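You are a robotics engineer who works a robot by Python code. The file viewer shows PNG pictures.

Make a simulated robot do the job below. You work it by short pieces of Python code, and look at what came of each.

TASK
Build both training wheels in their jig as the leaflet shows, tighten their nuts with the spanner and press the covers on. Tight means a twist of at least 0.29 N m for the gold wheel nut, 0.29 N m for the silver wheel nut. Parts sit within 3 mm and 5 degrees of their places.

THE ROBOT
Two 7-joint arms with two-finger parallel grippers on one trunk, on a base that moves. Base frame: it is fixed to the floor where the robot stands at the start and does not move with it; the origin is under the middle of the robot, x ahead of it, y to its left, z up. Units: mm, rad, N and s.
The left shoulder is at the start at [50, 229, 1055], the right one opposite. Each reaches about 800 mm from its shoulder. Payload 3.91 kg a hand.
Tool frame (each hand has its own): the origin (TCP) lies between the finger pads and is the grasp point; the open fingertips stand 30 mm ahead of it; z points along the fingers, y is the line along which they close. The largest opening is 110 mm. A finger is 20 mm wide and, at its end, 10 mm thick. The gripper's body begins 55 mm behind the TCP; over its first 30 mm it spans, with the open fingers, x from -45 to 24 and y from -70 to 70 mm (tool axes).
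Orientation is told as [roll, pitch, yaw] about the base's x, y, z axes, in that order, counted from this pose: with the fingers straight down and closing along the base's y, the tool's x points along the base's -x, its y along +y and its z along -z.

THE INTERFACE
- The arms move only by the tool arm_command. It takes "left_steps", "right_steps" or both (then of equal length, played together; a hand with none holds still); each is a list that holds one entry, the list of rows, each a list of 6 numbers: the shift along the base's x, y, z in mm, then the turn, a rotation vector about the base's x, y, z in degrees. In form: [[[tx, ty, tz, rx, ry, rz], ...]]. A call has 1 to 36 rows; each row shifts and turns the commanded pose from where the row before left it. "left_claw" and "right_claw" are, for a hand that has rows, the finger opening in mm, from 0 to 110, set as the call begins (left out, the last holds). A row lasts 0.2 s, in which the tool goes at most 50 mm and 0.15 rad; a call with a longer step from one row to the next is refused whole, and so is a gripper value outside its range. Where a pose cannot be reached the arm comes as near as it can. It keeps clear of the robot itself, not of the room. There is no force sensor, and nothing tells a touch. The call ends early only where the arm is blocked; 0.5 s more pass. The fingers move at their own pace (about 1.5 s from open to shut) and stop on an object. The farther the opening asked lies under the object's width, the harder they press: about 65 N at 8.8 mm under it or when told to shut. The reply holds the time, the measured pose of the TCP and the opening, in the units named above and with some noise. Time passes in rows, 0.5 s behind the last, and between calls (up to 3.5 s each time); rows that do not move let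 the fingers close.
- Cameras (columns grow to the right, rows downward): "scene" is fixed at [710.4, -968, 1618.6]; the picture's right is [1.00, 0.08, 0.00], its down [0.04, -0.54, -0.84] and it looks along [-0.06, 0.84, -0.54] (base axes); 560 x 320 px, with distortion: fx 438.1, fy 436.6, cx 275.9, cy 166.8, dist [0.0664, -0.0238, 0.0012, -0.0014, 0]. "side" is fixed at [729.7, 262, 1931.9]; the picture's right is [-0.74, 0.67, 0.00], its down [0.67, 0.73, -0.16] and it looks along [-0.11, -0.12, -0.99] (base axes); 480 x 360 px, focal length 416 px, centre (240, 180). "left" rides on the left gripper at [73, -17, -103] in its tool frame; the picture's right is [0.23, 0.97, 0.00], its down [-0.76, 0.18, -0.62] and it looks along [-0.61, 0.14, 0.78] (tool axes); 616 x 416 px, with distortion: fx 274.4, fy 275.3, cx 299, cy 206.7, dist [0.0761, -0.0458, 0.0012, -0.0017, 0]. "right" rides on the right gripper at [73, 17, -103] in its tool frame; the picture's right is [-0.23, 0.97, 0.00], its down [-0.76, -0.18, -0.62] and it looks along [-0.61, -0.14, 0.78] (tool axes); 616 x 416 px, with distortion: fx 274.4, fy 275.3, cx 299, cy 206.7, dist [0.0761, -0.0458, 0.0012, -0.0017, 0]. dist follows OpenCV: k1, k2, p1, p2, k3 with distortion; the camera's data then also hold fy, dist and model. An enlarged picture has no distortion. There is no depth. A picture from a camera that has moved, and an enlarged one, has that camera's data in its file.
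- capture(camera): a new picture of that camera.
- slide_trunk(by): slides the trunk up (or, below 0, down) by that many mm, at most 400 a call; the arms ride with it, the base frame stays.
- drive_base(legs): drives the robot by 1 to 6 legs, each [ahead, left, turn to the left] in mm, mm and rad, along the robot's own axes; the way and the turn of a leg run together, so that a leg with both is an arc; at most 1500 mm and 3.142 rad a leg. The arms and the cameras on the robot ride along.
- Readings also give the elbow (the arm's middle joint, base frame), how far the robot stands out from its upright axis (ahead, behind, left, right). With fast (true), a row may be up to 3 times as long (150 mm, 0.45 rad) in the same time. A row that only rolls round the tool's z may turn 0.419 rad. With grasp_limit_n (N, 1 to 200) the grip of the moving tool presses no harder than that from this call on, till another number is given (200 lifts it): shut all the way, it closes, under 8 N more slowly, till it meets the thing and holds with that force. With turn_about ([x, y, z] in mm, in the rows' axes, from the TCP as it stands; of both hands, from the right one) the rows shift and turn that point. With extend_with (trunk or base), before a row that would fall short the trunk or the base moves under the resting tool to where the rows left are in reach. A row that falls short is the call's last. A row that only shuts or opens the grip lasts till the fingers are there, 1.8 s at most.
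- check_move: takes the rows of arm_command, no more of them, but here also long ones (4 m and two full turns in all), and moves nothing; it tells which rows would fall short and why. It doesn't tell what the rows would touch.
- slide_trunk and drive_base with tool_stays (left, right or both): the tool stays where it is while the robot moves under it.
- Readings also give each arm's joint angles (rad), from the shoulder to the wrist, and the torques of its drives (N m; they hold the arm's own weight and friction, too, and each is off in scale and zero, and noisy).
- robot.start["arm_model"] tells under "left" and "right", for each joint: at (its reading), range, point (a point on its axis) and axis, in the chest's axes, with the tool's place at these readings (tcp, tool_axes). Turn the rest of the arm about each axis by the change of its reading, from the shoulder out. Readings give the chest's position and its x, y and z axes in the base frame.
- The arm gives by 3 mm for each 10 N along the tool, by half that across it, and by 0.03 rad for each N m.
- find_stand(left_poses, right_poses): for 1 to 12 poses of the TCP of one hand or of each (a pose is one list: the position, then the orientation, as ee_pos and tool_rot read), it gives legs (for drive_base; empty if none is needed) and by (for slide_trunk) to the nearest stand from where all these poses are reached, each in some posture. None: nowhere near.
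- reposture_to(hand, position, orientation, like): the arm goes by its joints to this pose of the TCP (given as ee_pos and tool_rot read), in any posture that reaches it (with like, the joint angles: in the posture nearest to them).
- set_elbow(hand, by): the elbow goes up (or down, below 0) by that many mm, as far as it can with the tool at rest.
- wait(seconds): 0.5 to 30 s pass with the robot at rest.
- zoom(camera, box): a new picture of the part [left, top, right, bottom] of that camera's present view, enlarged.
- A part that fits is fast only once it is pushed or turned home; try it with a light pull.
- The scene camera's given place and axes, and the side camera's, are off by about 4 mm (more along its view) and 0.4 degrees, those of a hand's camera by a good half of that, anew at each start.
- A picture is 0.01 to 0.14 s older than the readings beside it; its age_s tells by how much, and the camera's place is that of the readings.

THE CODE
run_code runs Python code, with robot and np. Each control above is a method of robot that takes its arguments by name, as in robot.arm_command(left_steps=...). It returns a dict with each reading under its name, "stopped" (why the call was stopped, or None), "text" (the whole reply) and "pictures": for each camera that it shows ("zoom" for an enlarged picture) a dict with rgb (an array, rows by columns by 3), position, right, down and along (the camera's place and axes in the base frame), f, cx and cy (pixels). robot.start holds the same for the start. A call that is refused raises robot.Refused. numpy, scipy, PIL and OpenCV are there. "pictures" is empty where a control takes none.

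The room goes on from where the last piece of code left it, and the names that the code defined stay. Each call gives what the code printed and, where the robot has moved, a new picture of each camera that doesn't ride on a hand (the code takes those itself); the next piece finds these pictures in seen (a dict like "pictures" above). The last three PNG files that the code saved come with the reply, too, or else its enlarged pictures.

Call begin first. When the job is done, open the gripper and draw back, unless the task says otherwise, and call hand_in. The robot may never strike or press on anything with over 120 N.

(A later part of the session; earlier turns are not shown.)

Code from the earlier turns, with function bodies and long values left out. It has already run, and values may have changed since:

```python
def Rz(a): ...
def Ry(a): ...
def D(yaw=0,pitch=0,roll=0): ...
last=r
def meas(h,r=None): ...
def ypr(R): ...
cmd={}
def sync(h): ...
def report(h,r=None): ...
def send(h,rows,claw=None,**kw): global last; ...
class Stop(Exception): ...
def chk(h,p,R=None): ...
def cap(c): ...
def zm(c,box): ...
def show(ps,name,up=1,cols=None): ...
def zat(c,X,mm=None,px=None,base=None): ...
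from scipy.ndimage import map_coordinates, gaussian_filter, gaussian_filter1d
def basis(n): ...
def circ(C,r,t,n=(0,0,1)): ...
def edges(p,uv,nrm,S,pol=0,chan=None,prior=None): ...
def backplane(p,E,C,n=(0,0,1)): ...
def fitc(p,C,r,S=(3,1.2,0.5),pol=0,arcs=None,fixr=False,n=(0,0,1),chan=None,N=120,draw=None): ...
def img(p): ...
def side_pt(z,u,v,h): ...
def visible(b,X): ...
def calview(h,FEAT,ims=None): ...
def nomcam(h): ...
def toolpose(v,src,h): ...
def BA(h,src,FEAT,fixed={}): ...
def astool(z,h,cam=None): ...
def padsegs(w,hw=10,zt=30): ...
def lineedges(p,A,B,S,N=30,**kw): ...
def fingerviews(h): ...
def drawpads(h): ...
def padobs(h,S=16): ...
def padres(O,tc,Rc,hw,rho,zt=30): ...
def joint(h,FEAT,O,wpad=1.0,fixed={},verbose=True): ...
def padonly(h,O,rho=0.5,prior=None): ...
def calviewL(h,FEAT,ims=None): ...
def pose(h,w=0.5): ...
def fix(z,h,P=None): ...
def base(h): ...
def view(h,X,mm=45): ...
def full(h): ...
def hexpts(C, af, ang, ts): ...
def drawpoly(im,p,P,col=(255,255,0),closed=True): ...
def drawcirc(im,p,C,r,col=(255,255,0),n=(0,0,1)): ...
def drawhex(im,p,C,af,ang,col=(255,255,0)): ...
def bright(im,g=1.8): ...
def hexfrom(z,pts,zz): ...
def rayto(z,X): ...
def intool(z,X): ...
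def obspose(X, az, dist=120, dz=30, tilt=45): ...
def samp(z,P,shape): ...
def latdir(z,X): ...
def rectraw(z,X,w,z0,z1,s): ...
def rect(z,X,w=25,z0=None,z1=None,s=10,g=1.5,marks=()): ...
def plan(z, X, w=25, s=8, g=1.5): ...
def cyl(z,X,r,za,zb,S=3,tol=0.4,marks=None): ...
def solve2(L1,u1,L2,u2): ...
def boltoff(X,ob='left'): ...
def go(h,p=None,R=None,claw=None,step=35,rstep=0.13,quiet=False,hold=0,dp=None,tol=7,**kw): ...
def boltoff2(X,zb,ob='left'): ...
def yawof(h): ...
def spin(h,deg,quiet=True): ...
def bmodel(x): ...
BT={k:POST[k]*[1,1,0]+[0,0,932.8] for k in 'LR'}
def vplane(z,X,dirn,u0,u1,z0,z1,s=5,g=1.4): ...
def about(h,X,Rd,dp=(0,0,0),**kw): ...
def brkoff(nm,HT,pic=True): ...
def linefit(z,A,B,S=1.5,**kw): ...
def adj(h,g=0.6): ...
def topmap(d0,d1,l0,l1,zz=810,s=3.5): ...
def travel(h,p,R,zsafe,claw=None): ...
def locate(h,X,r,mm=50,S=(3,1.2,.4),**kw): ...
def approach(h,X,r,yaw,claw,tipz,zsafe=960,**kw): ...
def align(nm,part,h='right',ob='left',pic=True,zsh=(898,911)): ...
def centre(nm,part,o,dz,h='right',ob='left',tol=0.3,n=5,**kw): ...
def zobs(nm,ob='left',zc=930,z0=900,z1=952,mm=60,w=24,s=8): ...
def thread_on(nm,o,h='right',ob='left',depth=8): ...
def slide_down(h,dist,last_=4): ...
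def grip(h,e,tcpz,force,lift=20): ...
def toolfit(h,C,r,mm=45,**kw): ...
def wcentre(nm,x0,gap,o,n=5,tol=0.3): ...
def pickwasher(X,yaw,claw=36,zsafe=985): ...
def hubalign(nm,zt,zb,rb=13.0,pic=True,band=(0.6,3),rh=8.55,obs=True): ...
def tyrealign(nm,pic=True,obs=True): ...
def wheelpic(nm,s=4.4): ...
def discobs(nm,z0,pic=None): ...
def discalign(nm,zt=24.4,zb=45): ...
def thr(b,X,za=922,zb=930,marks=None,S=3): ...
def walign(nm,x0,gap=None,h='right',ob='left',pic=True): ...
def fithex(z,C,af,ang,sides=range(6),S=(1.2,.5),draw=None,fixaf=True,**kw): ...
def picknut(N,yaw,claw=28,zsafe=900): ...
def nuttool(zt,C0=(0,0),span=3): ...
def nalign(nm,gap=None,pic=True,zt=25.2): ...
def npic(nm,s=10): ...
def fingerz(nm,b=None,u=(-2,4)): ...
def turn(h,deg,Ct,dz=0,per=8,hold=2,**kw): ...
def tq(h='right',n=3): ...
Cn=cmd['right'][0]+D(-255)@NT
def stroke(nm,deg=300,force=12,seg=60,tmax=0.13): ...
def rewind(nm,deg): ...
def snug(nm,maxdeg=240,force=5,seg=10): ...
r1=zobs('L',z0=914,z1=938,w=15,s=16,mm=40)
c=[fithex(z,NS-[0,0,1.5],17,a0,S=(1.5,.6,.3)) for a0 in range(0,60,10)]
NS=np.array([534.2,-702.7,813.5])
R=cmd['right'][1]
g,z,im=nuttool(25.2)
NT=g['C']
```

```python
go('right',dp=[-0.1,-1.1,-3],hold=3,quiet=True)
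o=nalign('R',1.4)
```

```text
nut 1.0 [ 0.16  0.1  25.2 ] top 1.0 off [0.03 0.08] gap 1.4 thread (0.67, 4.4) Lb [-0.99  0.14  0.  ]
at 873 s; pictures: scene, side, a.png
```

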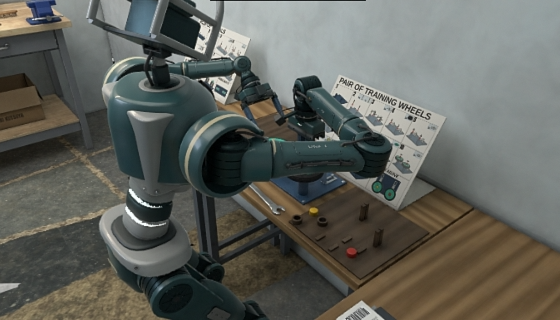

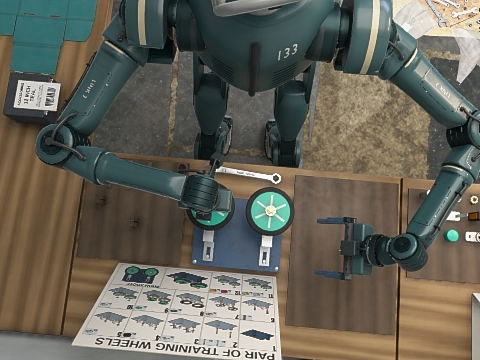

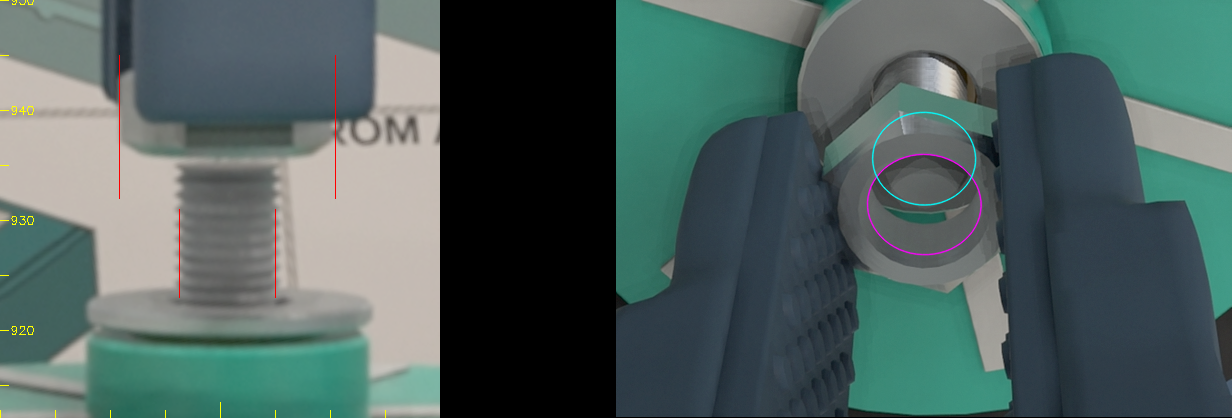

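```python
zs=[fingerz('R')]
for k in range(9):
    go('right',dp=[0,0,-1.4],step=0.7,hold=2,quiet=True); zs.append(fingerz('R'))
    if zs[-2]-zs[-1]<0.45: break
print(zs,cmd['right'][0],meas('right')[0]); r0=npic('R')
assert zs[0]-zs[-1]>7.5
for k in range(5):
    e=turn('right',-51,NT,dz=-0.2); print(yawof('right'),e,last['right_gripper_width'],last['right_joint torques'][6])
Cn=cmd['right'][0]+cmd['right'][1]@NT
go('right',dp=[0,0,1.2],hold=1,quiet=True)
go('right',claw=32,hold=2,quiet=True)
r1=rewind('R',300)
go('right',[Cn[0],Cn[1],cmd['right'][0][2]],hold=2)
show([r0,r1],'a.png')
```

```text
[935.67, 937.67] [ 618.94 -380.86  966.04] [ 618.77 -380.01  966.1 ]
Traceback (most recent call last):
  File "code116", line 7, in <module>
    assert zs[0]-zs[-1]>7.5
           ^^^^^^^^^^^^^^^^
AssertionError
at 874 s; pictures: scene, side, 1559_zoom.png, 1561_zoom.png, 1562_zoom.png
```

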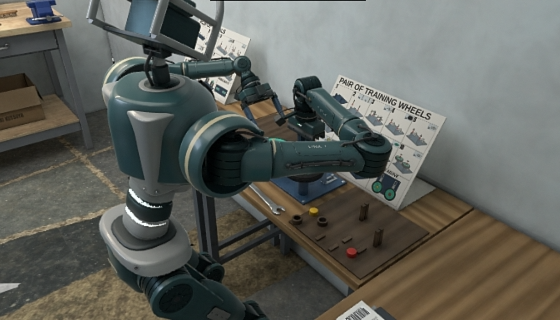

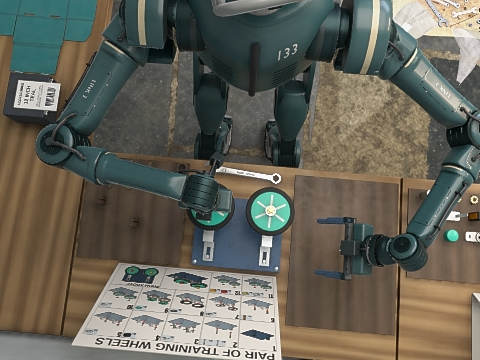

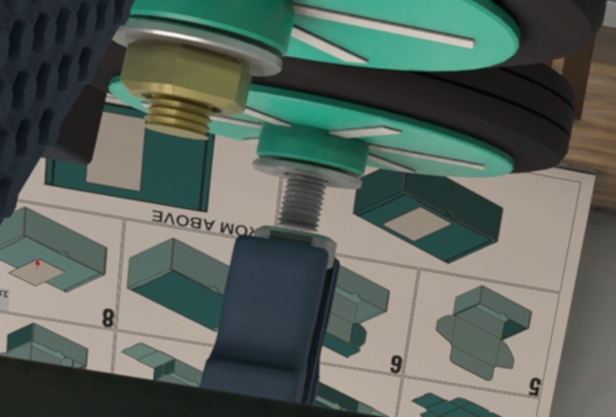

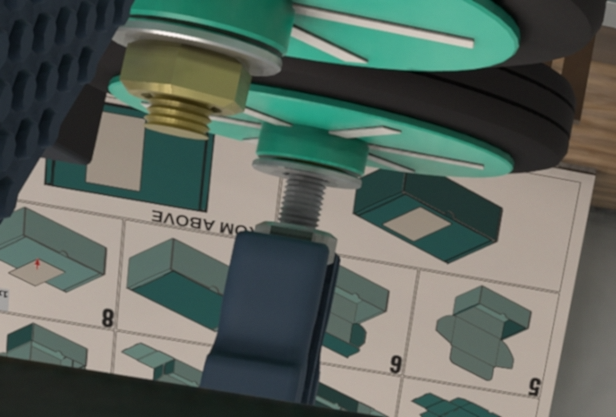

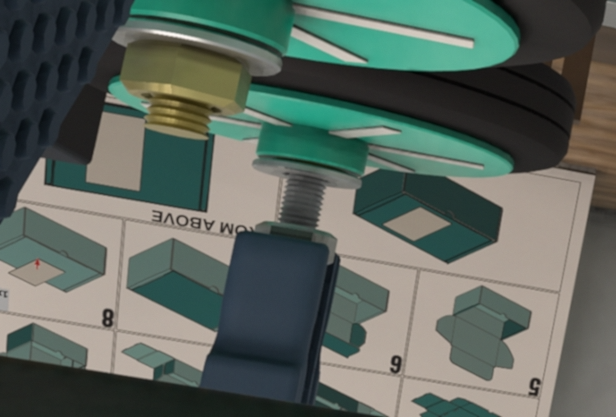

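```python
def fingerz(nm,zr=(915,950),u=(-2,4)):
    X=BT[nm]; b=view('left',[X[0],X[1],930],60); ri,us,vs=rectraw(b,X,12,915,950,20); ri=ri.astype(float)
    pr=ri[:,(us>u[0])&(us<u[1])].mean(1); bl=pr[:,2]-pr[:,0]; g_=-gaussian_filter1d(bl,3,order=1); g_[(vs<zr[0])|(vs>zr[1])]=-9
    return round(float(vs[g_.argmax()]),2)
zs=[937.67]
for k in range(8):
    go('right',dp=[0,0,-1.4],step=0.7,hold=2,quiet=True); zs.append(fingerz('R',(zs[-1]-2.6,zs[-1]+0.6)))
    if zs[-2]-zs[-1]<0.45: break
print(zs,cmd['right'][0],meas('right')[0]); show(npic('R'),'a.png')
```

```text
[937.67, 936.12, 934.08, 933.02, 931.38, 930.33, 930.33] [ 618.94 -380.86  957.64] [ 618.64 -380.16  959.8 ]
at 880 s; pictures: scene, side, a.png
```

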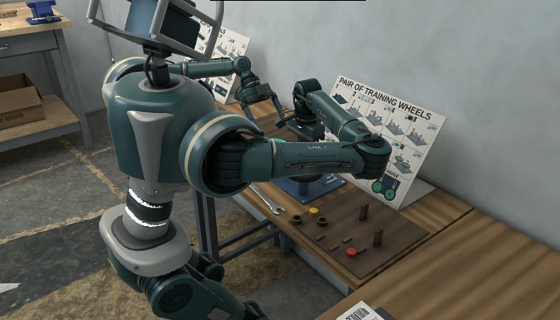

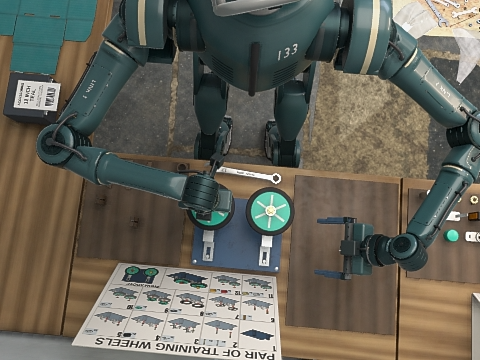

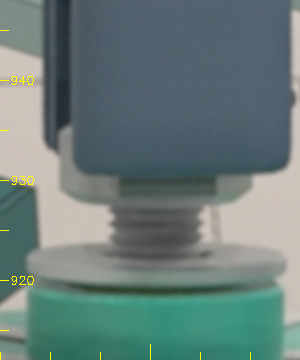

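```python
for k in range(5):
    e=turn('right',-51,NT,dz=-0.2); print(round(yawof('right')),e,last['right_gripper_width'],last['right_joint torques'][6])
Cn=cmd['right'][0]+cmd['right'][1]@NT
go('right',dp=[0,0,1.2],hold=1,quiet=True)
go('right',claw=32,hold=2,quiet=True)
ims=[rewind('R',300)]
go('right',[Cn[0],Cn[1],cmd['right'][0][2]],hold=2)
for k in range(2):
    d=stroke('R'); ims.append(rewind('R',d))
    if d<300: break
show(ims,'a.png',cols=3)
```

```text
-51 [-0.16  0.94  1.06] 16.1 0.08
-102 [0.51 0.69 1.06] 16.1 0.06
-153 [1.49 0.63 0.96] 16.1 0.03
156 [1.7  0.07 0.86] 16.1 0.04
105 [ 0.83 -0.41  1.06] 16.1 0.03
right t=895.5 pos [ 618.31 -380.67  958.  ] ypr [44.66  0.    0.29] err [-0.46  0.08  0.16] rerr [ 0.2   0.2  -0.34] w 32.2 q [1.471, 0.539, -1.436, 1.925, -1.618, 1.674, -2.534] 
16.4 [(0.05, 16.4), (0.03, 16.1), (0.02, 16.1), (0.04, 16.1), (-0.01, 16.8)] yaw 105.00000000000001
16.6 [(0.02, 16.6), (0.03, 16.6), (0.05, 16.6), (0.04, 16.6), (0.01, 16.6)] yaw 105.00000000000006
at 924 s; pictures: scene, side, a.png
```

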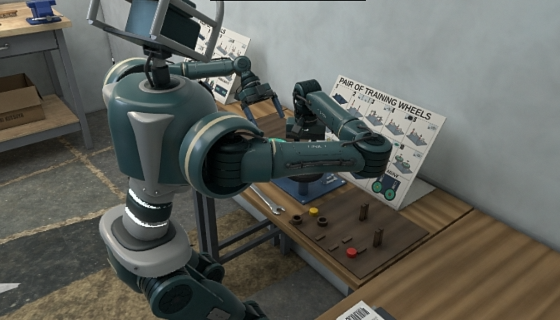

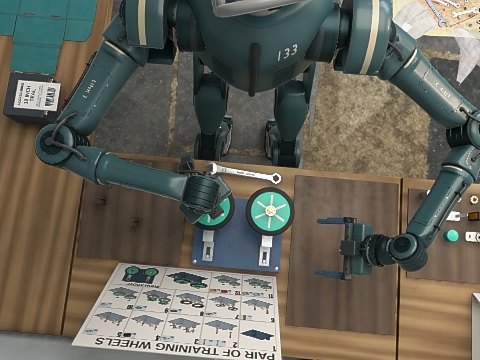

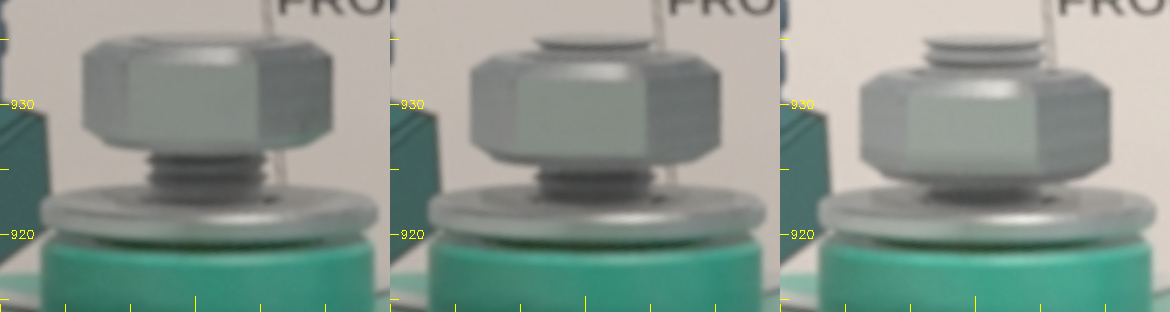

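```python
d=stroke('R',300,force=8,seg=30,tmax=0.12); print(d); r1=rewind('R',d if d%60==0 else d-d%60)
if d==300:
    d=snug('R',maxdeg=220)
    go('right',claw=32,hold=2,quiet=True)
go('right',dp=[0,0,45],step=10,quiet=True)
r2=zobs('R',z0=914,z1=938,w=15,s=13,mm=40)
show([r1,r2],'a.png')
```

```text
16.4 [(0.01, 16.4), (0.03, 16.4), (0.0, 16.4), (-0.09, 16.4), (0.01, 16.4), (0.06, 16.4), (0.03, 16.4), (0.07, 16.4), (0.02, 16.4), (0.07, 16.4)] yaw 105.00000000000006
300
resistance
17.2 [(10, -0.05, 17.2), (20, -0.01, 17.2), (30, 0.01, 17.2), (40, -0.05, 17.2), (50, 0.03, 17.2), (60, 0.04, 17.2), (70, -0.04, 17.2), (80, 0.05, 17.2), (90, 0.03, 17.2), (100, 0.03, 17.2), (110, 0.06, 17.2), (120, 0.08, 17.2), (130, 0.11, 17.2), (140, 0.12, 17.2), (150, 0.11, 17.2), (160, 0.08, 16.8), (170, 0.07, 16.9), (180, 0.0, 16.4), (190, 0.05, 17.7)] yaw -144.99999999999977 [11.79  1.24  5.99  0.42 -0.03  0.06  0.03]
at 962 s; pictures: scene, side, a.png
```

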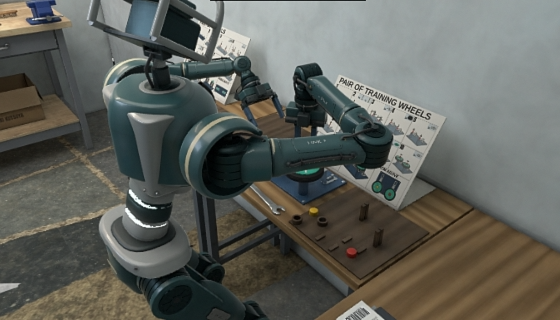

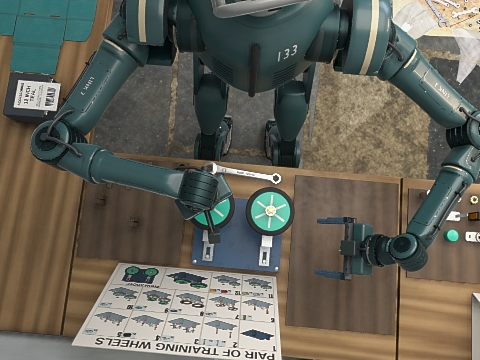

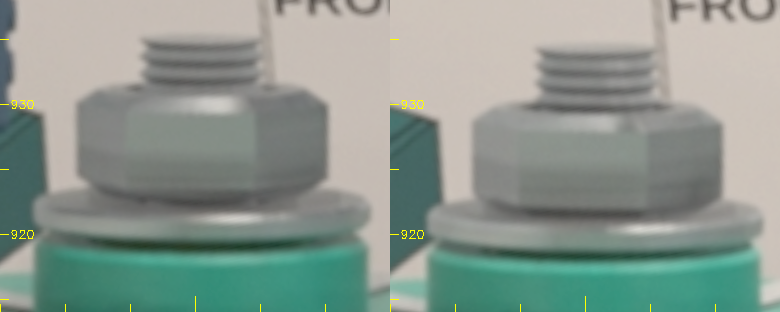

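```python
spin('right',55)
go('right',[560,-381,1000],D(-90),claw=24,hold=2,quiet=True)
go('left',[580,-90,1040],D(-90,-55),hold=2,quiet=True)
p,R=pose('right'); b=view('left',p+[0,0,60],230)
r1=vplane(b,p,[1,0,0],-110,110,p[2]-35,p[2]+190,s=2.6,g=1.8)
show([r1,topmap(470,700,-460,-150,zz=803,s=2.5)],'a.png'); print(p)
```

```text
[ 560.11 -380.14 1004.3 ]
at 966 s; pictures: scene, side, a.png
```

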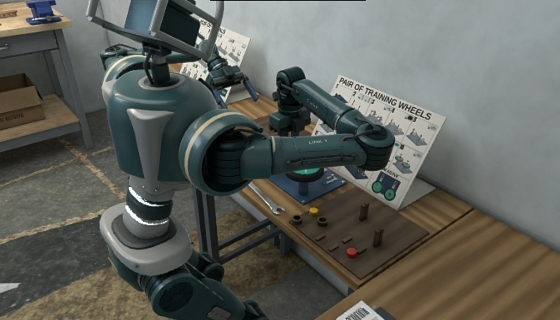

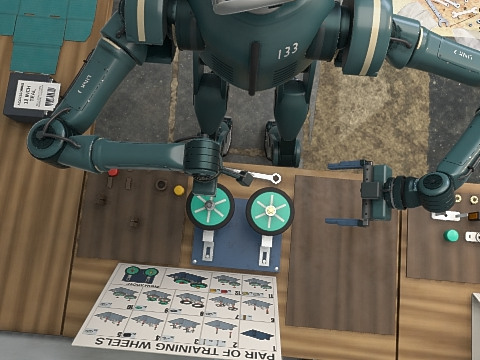

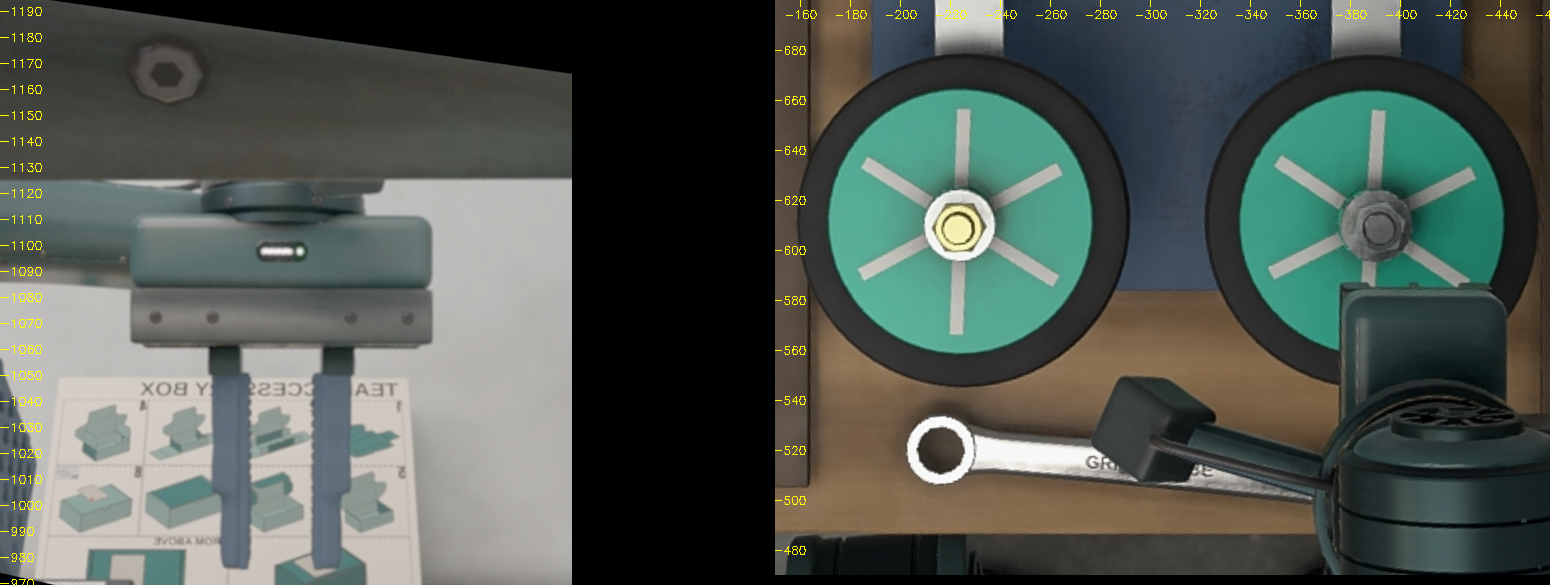

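```python
go('left',[620,-60,1000],D(-90,-45),quiet=True)
go('right',[505,-270,960],D(-90),claw=40,hold=3,quiet=True); adj('right')
SV=[view('right',[520,-216,805],50),view('right',[515,-270,805],130)]
go('right',[500,-420,960],D(-90),hold=3,quiet=True)
SV+=[view('right',[510,-388,805],60),view('right',[512,-400,805],130)]
show([plan(SV[0],[520,-216,806],25,9,1.1),plan(SV[2],[510,-388,806],25,9,1.1),bright(img(SV[1]),1.1),bright(img(SV[3]),1.1)],'a.png')
```

```text
at 970 s; pictures: scene, side, a.png
```

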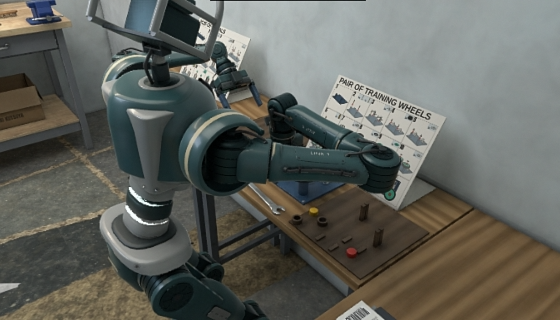

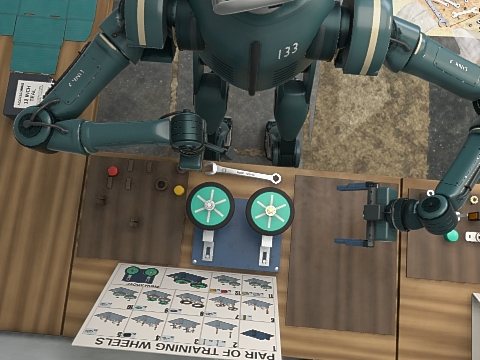

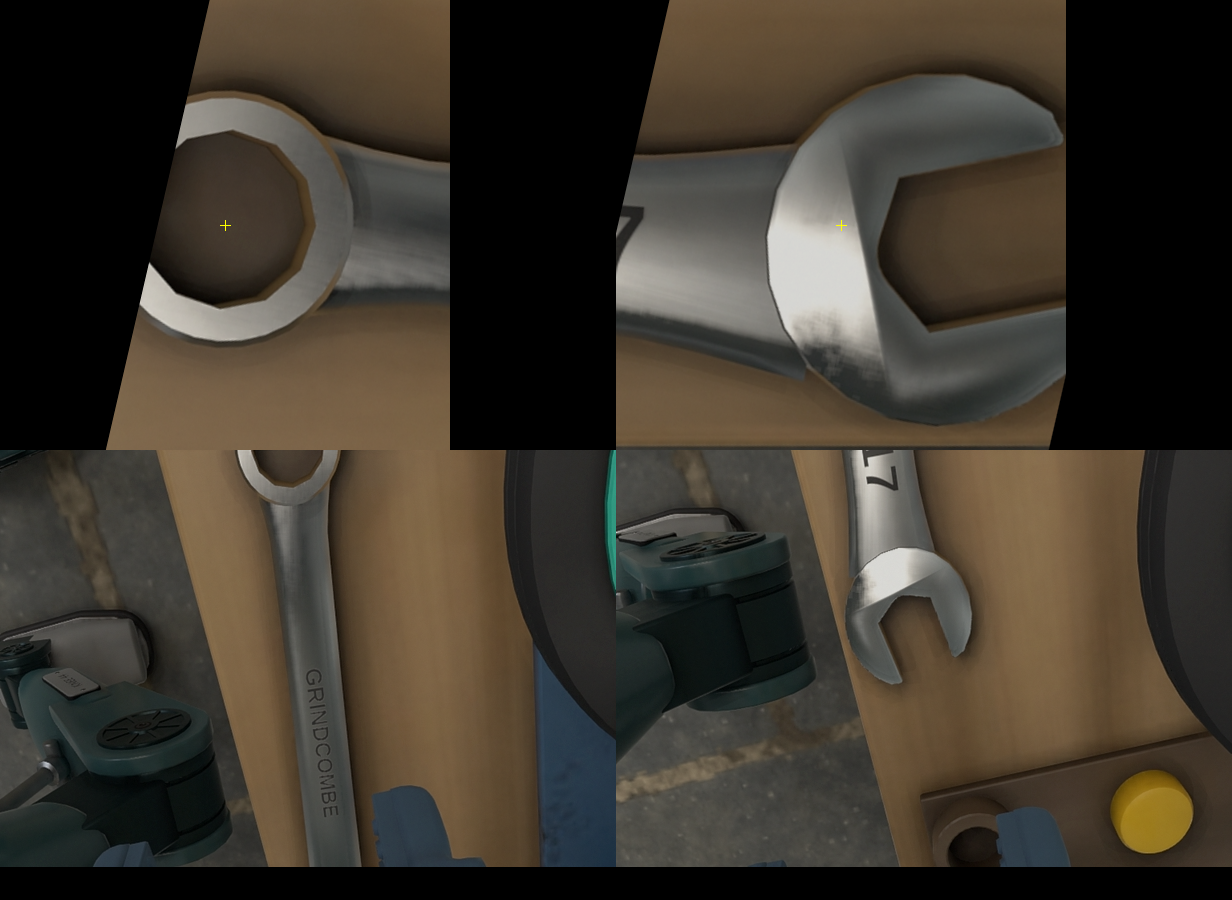

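```python
SPN_HOME=dict(ring=np.array([520.7,-215.7]),head=np.array([507.3,-400.]))
go('right',[513.4,-315,990],D(-90),claw=32,quiet=True)
spin('right',175.85)
Rs=Ry(-2)@D(85.85); print(Rs)
go('right',[513.4,-315,900],Rs,step=20,hold=3); adj('right')
go('left',[545,-110,905],D(-90,-50),step=25,hold=2)
go('right',[513.0,-315,862],step=10,hold=3)
a=view('right',[512,-345,805],100); p,R=pose('right'); im=bright(img(a),1.2)
drawpoly(im,a,[[513.4,-315,805],[508,-390,805]],closed=False); drawpoly(im,a,[p+R@[0,0,(p[2]-805)/-R[2,2]],p+R@[75,0,(p[2]-805)/-R[2,2]]],(255,0,255),False)
b=view('left',[540,-300,860],150)
show([im,vplane(b,[540,-292],[1,0,0],-70,70,790,940,s=2.8,g=1.6),plan(a,[512,-335,805],28,7,1.2)],'a.png',cols=3)
```

```text
[[-0.07 -1.    0.03]
 [-1.    0.07  0.  ]
 [-0.   -0.03 -1.  ]]
right t=974.8 pos [ 515.36 -315.63  901.4 ] ypr [85.34 -0.23 -1.6 ] err [ 1.96 -0.63  1.4 ] rerr [ 0.11  0.38 -0.51] w 32.6 q [1.405, 0.33, -1.621, 2.142, -1.787, 1.573, -2.81] 
left t=976.5 pos [ 543.19 -110.    905.1 ] ypr [-89.98 -49.45   0.52] err [-1.81  0.    0.1 ] rerr [ 0.55 -0.33  0.41] w 109.2 q [0.731, 1.379, -1.094, 2.175, 2.037, -0.845, -1.164] 
right t=978.0 pos [ 512.63 -314.61  861.7 ] ypr [85.34 -0.23 -1.6 ] err [-0.37  0.39 -0.3 ] rerr [ 0.11  0.38 -0.51] w 32.6 q [1.34, 0.325, -1.7, 2.11, -1.89, 1.517, -2.815]
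at 978 s; pictures: scene, side, a.png
```

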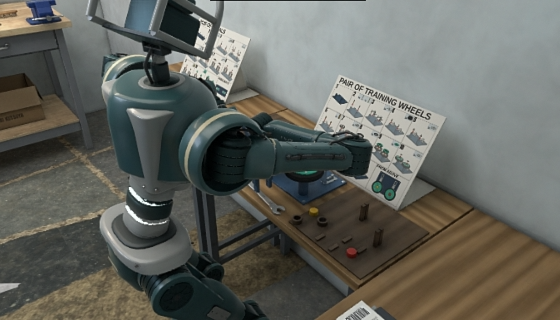

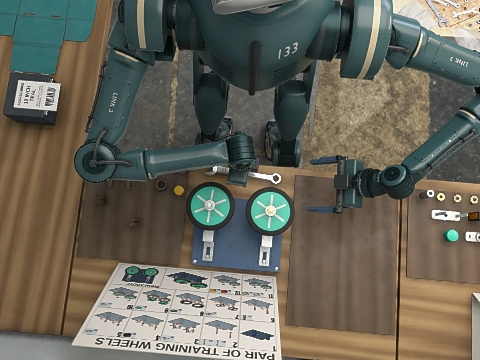

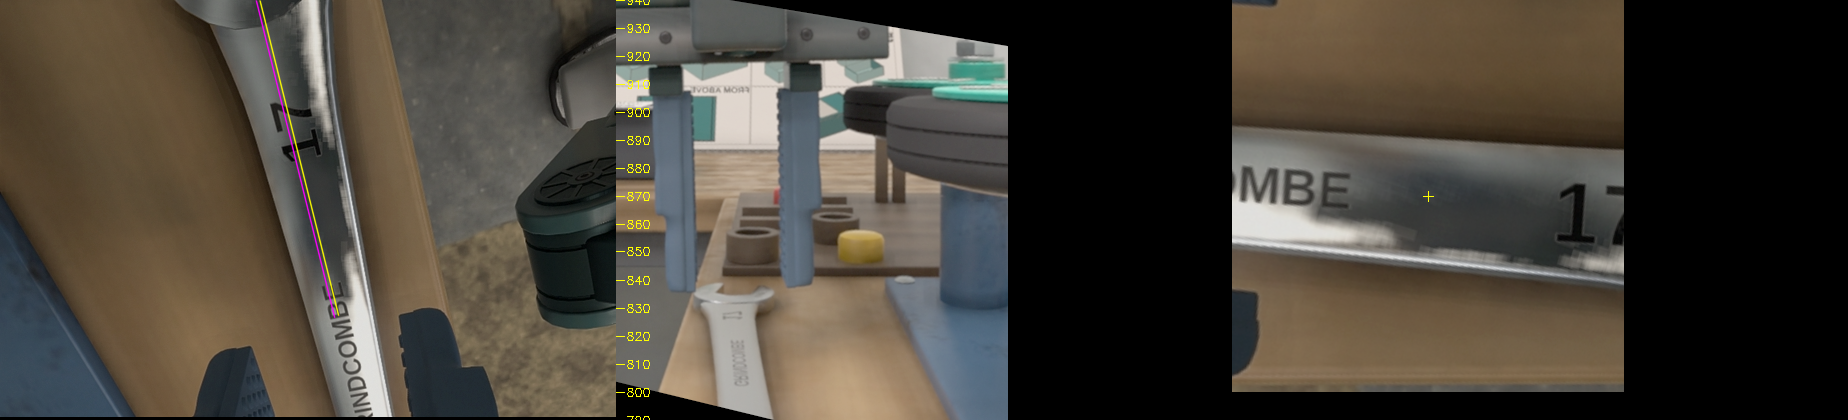

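```python
go('right',dp=[-0.7,0,-18],step=4,hold=2)
e=go('right',dp=[0,0,-12.6],step=2.5,hold=3); print(tq())
b=view('left',[514,-300,815],50); r1=vplane(b,[514,-305],[1,0,0],-30,30,790,835,s=8,g=1.6)
go('right',claw=0,hold=3,grasp_limit_n=65)
b=view('left',[514,-300,815],50); r2=vplane(b,[514,-305],[1,0,0],-30,30,790,835,s=8,g=1.6)
show([r1,r2],'a.png')
```

```text
right t=979.5 pos [ 511.53 -315.22  844.8 ] ypr [85.34 -0.23 -1.6 ] err [-0.77 -0.22  0.8 ] rerr [ 0.11  0.38 -0.51] w 32.6 q [1.312, 0.325, -1.733, 2.091, -1.934, 1.491, -2.82] 
right t=981.4 pos [ 513.18 -314.16  831.5 ] ypr [85.34 -0.23 -1.6 ] err [0.88 0.84 0.1 ] rerr [ 0.11  0.38 -0.51] w 32.6 q [1.293, 0.323, -1.756, 2.073, -1.962, 1.471, -2.827] 
[10.03  0.54  5.24  1.91  0.    0.05 -0.  ]
right t=983.8 pos [ 513.18 -314.16  831.5 ] ypr [85.34 -0.23 -1.6 ] err [0.88 0.84 0.1 ] rerr [ 0.11  0.38 -0.51] w 16.9 q [1.293, 0.323, -1.756, 2.073, -1.962, 1.471, -2.826]
at 984 s; pictures: scene, side, a.png
```

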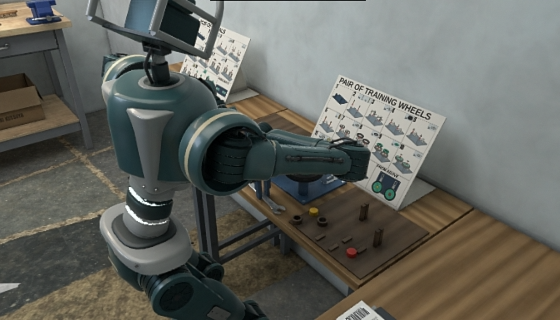

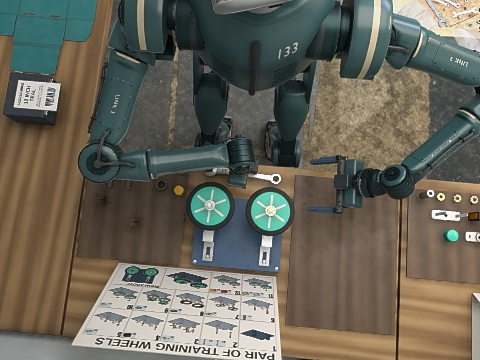

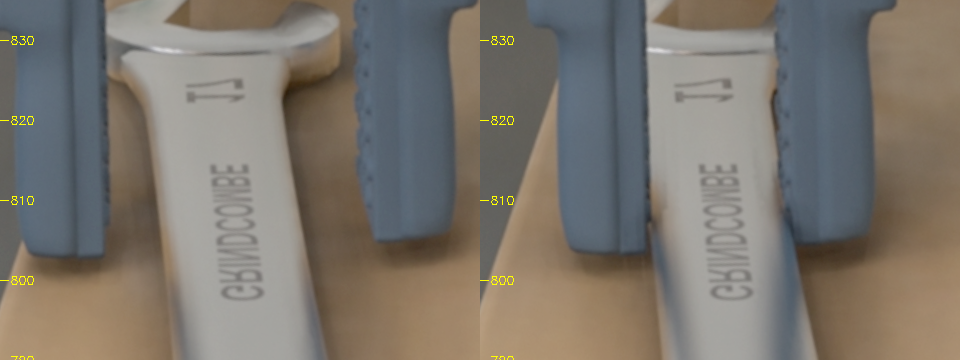

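```python
L=full('left'); Rr=full('right')
show([L,Rr],'a.png')
z=view('left',[512,-315,810],70)
show([bright(img(z),1.4)],'b.png')
show([topmap(470,720,-700,-140,zz=830,s=2.2)],'c.png')
report('right'); report('left')
```

```text
right t=983.8 pos [ 513.18 -314.16  831.5 ] ypr [85.34 -0.23 -1.6 ] err [0.88 0.84 0.1 ] rerr [ 0.11  0.38 -0.51] w 16.9 q [1.293, 0.323, -1.756, 2.073, -1.962, 1.471, -2.826] 
left t=983.8 pos [ 543.4  -109.92  905.3 ] ypr [-89.98 -49.45   0.52] err [-1.6   0.08  0.3 ] rerr [ 0.55 -0.33  0.41] w 109.2 q [0.731, 1.377, -1.094, 2.173, 2.037, -0.846, -1.164]
at 984 s; pictures: a.png, b.png, c.png
```

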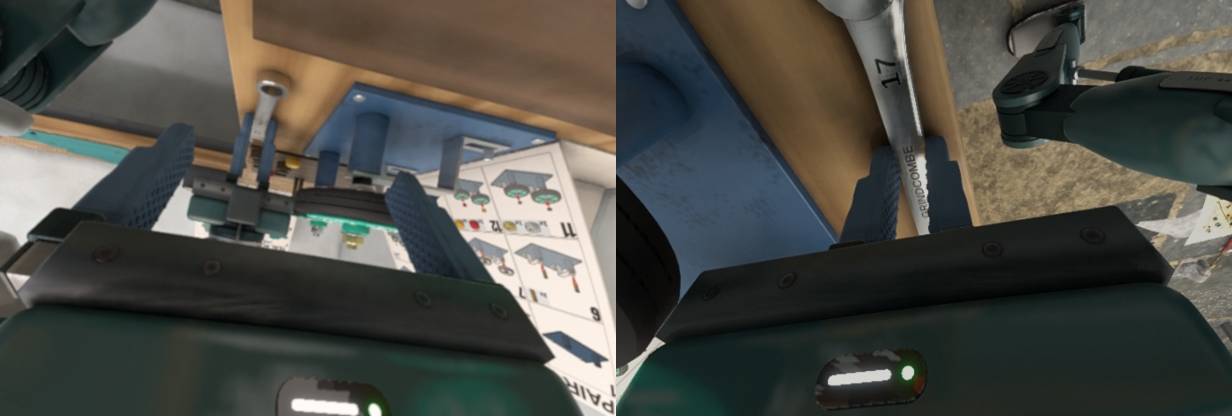

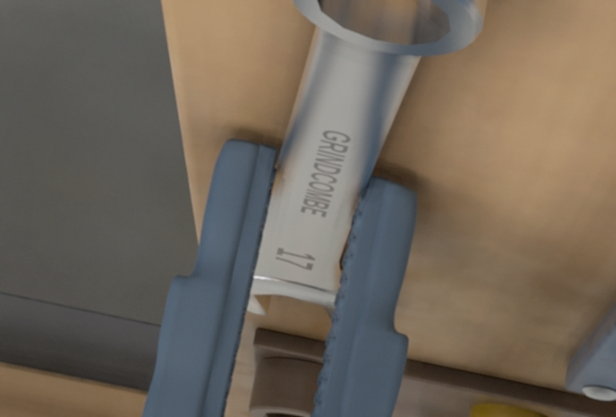

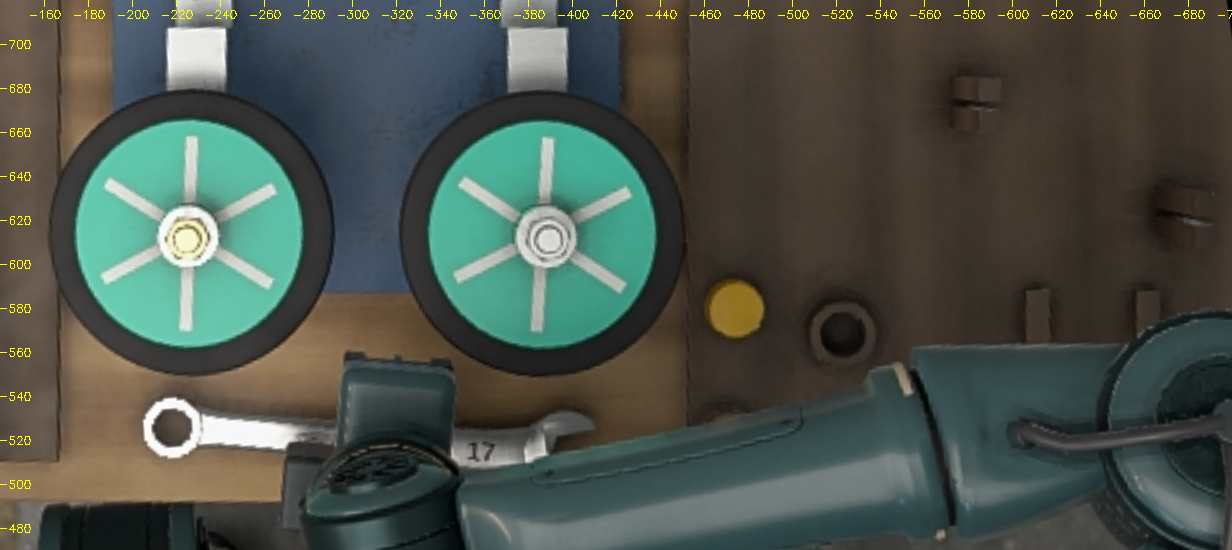

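```python
z0=view('left',[514,-270,806],70); r0=full('right')
go('right',dp=[0,0,12],step=4,hold=2)
z1=view('left',[514,-270,818],70); r1=full('right')
show([bright(img(z0),1.3),bright(img(z1),1.3),r0,r1],'a.png')
print(tq())
```

```text
right t=985.2 pos [ 512.21 -314.63  843.5 ] ypr [85.34 -0.23 -1.6 ] err [-0.09  0.37  0.1 ] rerr [ 0.11  0.38 -0.51] w 16.9 q [1.314, 0.325, -1.735, 2.091, -1.934, 1.489, -2.82] 
[10.27  0.52  5.72  1.86 -0.03  0.04 -0.01]
at 986 s; pictures: scene, side, a.png
```

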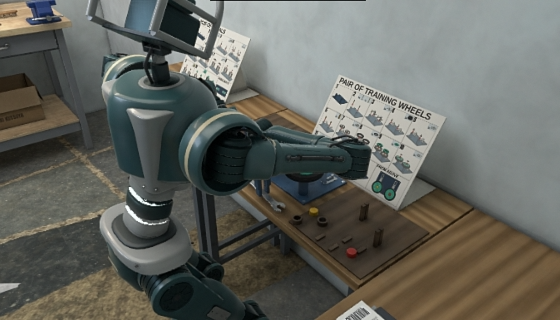

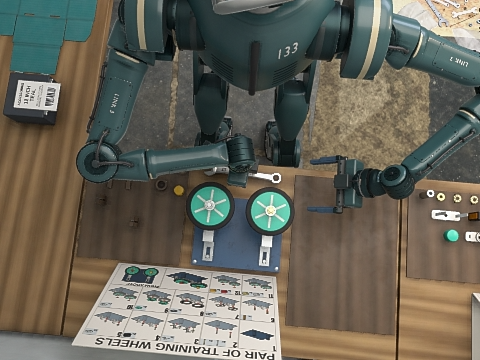

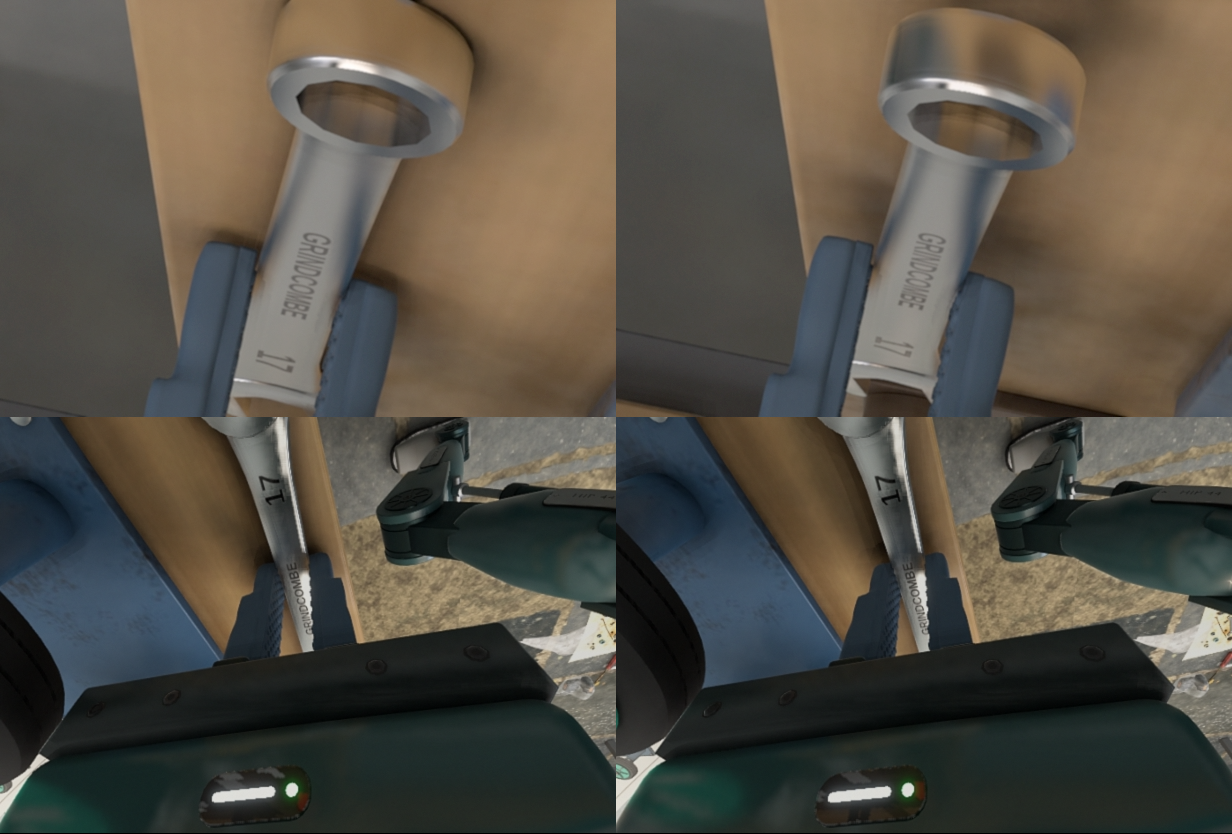

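```python
SPN_PICK=(np.array([512.3,-315,831.4]),cmd['right'][1].copy())
go('left',[545,-80,990],step=25,quiet=True)
go('right',dp=[0,0,40],step=10,quiet=True)
go('right',[512.3,-315,1010],step=20,hold=1)
go('left',[680,-70,990],D(-90,-45),step=25,quiet=True)
go('left',[680,-90,943],step=20,hold=1)
go('right',[530,-350,1010],step=15,hold=1,quiet=True)
r1=full('right')
show([r1,full('left')],'a.png')
print(last["right joints allow a turn about the tool's z of"])
```

```text
right t=990.5 pos [ 512.84 -314.53 1012.2 ] ypr [85.34 -0.23 -1.6 ] err [0.54 0.47 2.2 ] rerr [ 0.11  0.38 -0.51] w 16.9 q [1.597, 0.311, -1.4, 2.143, -1.48, 1.714, -2.784] 
left t=993.8 pos [679.67 -88.78 942.8 ] ypr [-89.87 -45.03   0.17] err [-0.33  1.22 -0.2 ] rerr [-0.03 -0.12  0.25] w 109.2 q [0.984, 1.037, -1.037, 1.681, 1.979, -1.222, -1.126] 
[5.934, 0.0]
at 995 s; pictures: scene, side, a.png
```

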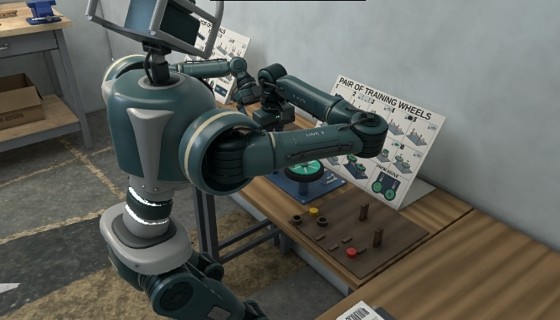

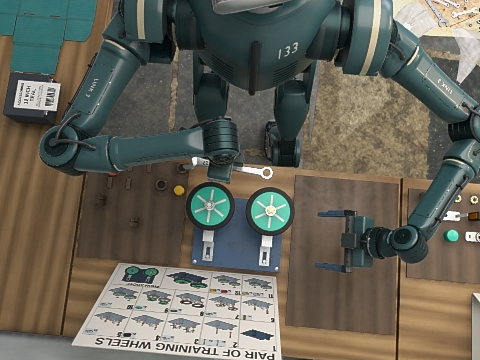

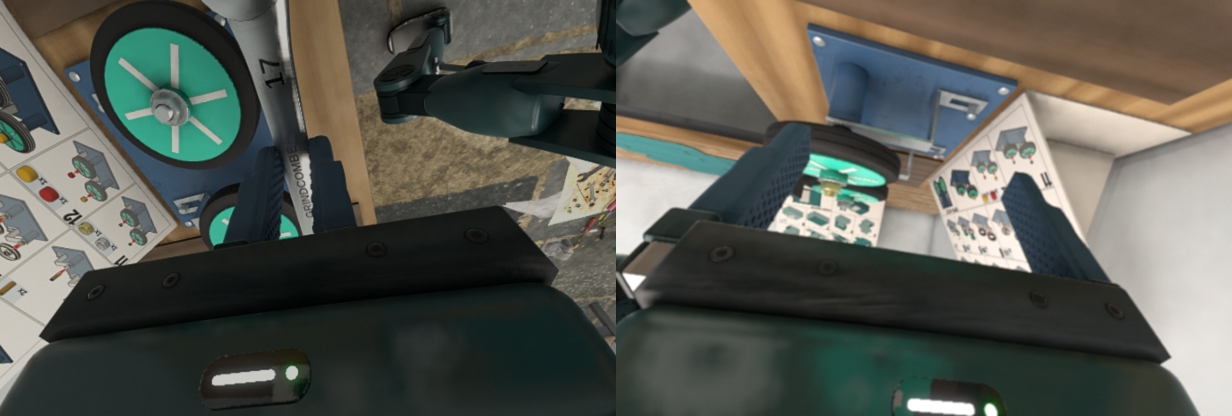

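```python
go('right',[560,-380,1010],D(85.85),step=15,hold=1,quiet=True)
spin('right',-196.85,quiet=False)
Rs=D(-111)
def hover(nm,xy,z,R):
    X=BT[nm]; p=np.array([X[0],X[1],0])-R@np.array([xy[0],xy[1],0]); p[2]=z
    go('right',p,R,step=15,hold=2)
hover('R',(40,35),990,Rs)
zR=view('right',[*BT['R'][:2],927],40); fR=full('right')
show([fR,bright(img(zR),1.3),plan(zR,[*BT['R'][:2],927.5],16,13)],'a.png')
```

```text
right hand would fall short: row 3 (row 3: joint 7 at its end (1 is at the shoulder); short by 7.0 mm and 0.0 rad; another posture of the arm reaches the last pose; with extend_with the robot looks for a place from which the rows are in reach)
Traceback (most recent call last):
  File "code130", line 2, in <module>
    go('right',[560,-380,1010],D(85.85),step=15,hold=1,quiet=True)
    ~~^^^^^^^^^^^^^^^^^^^^^^^^^^^^^^^^^^^^^^^^^^^^^^^^^^^^^^^^^^^^
  File "code35", line 10, in go
    if 'every row is in reach' not in t: print(t); raise Stop('not in reach')
                                                   ^^^^^^^^^^^^^^^^^^^^^^^^^^
Stop: not in reach
at 995 s; pictures: scene, side
```

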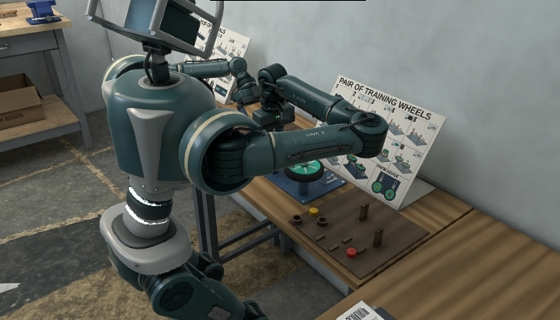

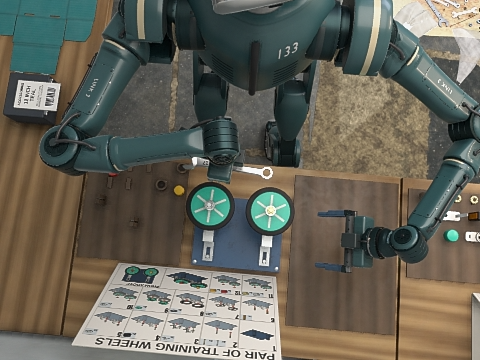

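```python
spin('right',-30,quiet=False)
go('right',[560,-380,1010],step=15,hold=1,quiet=True)
spin('right',-166.85,quiet=False)
def RS(psi): return Rz(psi-85.85)@SPN_PICK[1]
Rs=RS(-111)
def hover(nm,xy,z,R):
    X=BT[nm]; p=np.array([X[0],X[1],0])-R@np.array([xy[0],xy[1],0]); p[2]=z
    go('right',p,R,step=15,hold=2)
hover('R',(40,35),990,Rs)
zR=view('right',[*BT['R'][:2],927],40); fR=full('right')
show([fR,bright(img(zR),1.3),plan(zR,[*BT['R'][:2],927.5],16,13)],'a.png')
```

```text
right t=995.7 pos [ 530.17 -349.76 1010.9 ] ypr [55.49 -1.32 -1.66] err [0.17 0.24 0.9 ] rerr [ 0.16 -0.12 -0.38] w 16.9 q [1.573, 0.443, -1.377, 2.183, -1.494, 1.735, -2.36] 
right t=999.0 pos [ 559.97 -380.14 1010.2 ] ypr [-111.01    0.86    1.78] err [-0.03 -0.14  0.2 ] rerr [ 0.17  0.03 -0.02] w 16.9 q [1.607, 0.564, -1.436, 2.15, -1.494, 1.681, 0.394] 
right t=1000.1 pos [ 573.5 -405.9  990.5] ypr [-111.3    -0.34   -1.66] err [ 0.79 -0.44  0.5 ] rerr [-0.31 -0.24 -0.3 ] w 16.9 q [1.567, 0.648, -1.442, 2.112, -1.478, 1.679, 0.278]
at 1000 s; pictures: scene, side, a.png
```

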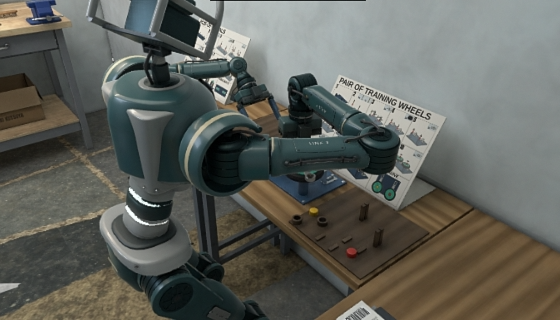

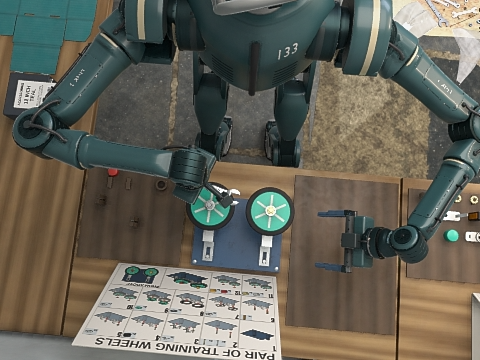

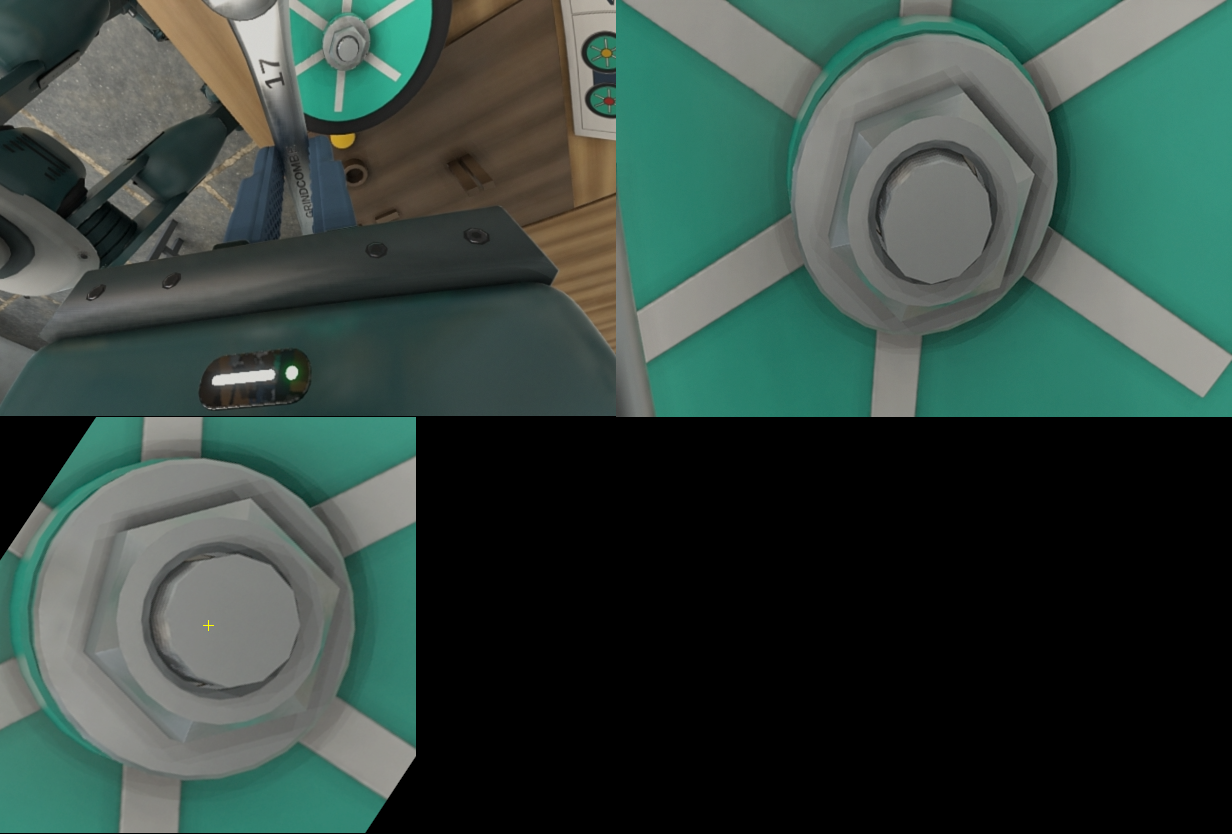

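```python
imR=bright(img(zR),1.3); hR=fithex(zR,[620.1,-381.3,926],17,-15.2,sides=[0,2,5],draw=imR); drawhex(imR,zR,hR['C'],17,hR['ang']); print(hR)
hover('L',(40,35),990,Rs)
zL=view('right',[*BT['L'][:2],927],40); fL=full('right')
show([imR,bright(img(zL),1.3),plan(zL,[*BT['L'][:2],926],16,13),full('left')],'a.png')
```

```text
{'C': array([ 620.08, -381.65,  926.  ]), 'ang': np.float64(-15.29), 'af': np.float64(17.0), 'inl': 0.83}
right t=1002.7 pos [ 573.18 -256.44  990.3 ] ypr [-111.3     0.17   -2.01] err [-0.13 -0.54  0.3 ] rerr [ 0.3 -0.1 -0.3] w 16.9 q [1.581, 0.159, -1.466, 1.785, -1.508, 1.655, 0.442]
at 1003 s; pictures: scene, side, a.png
```

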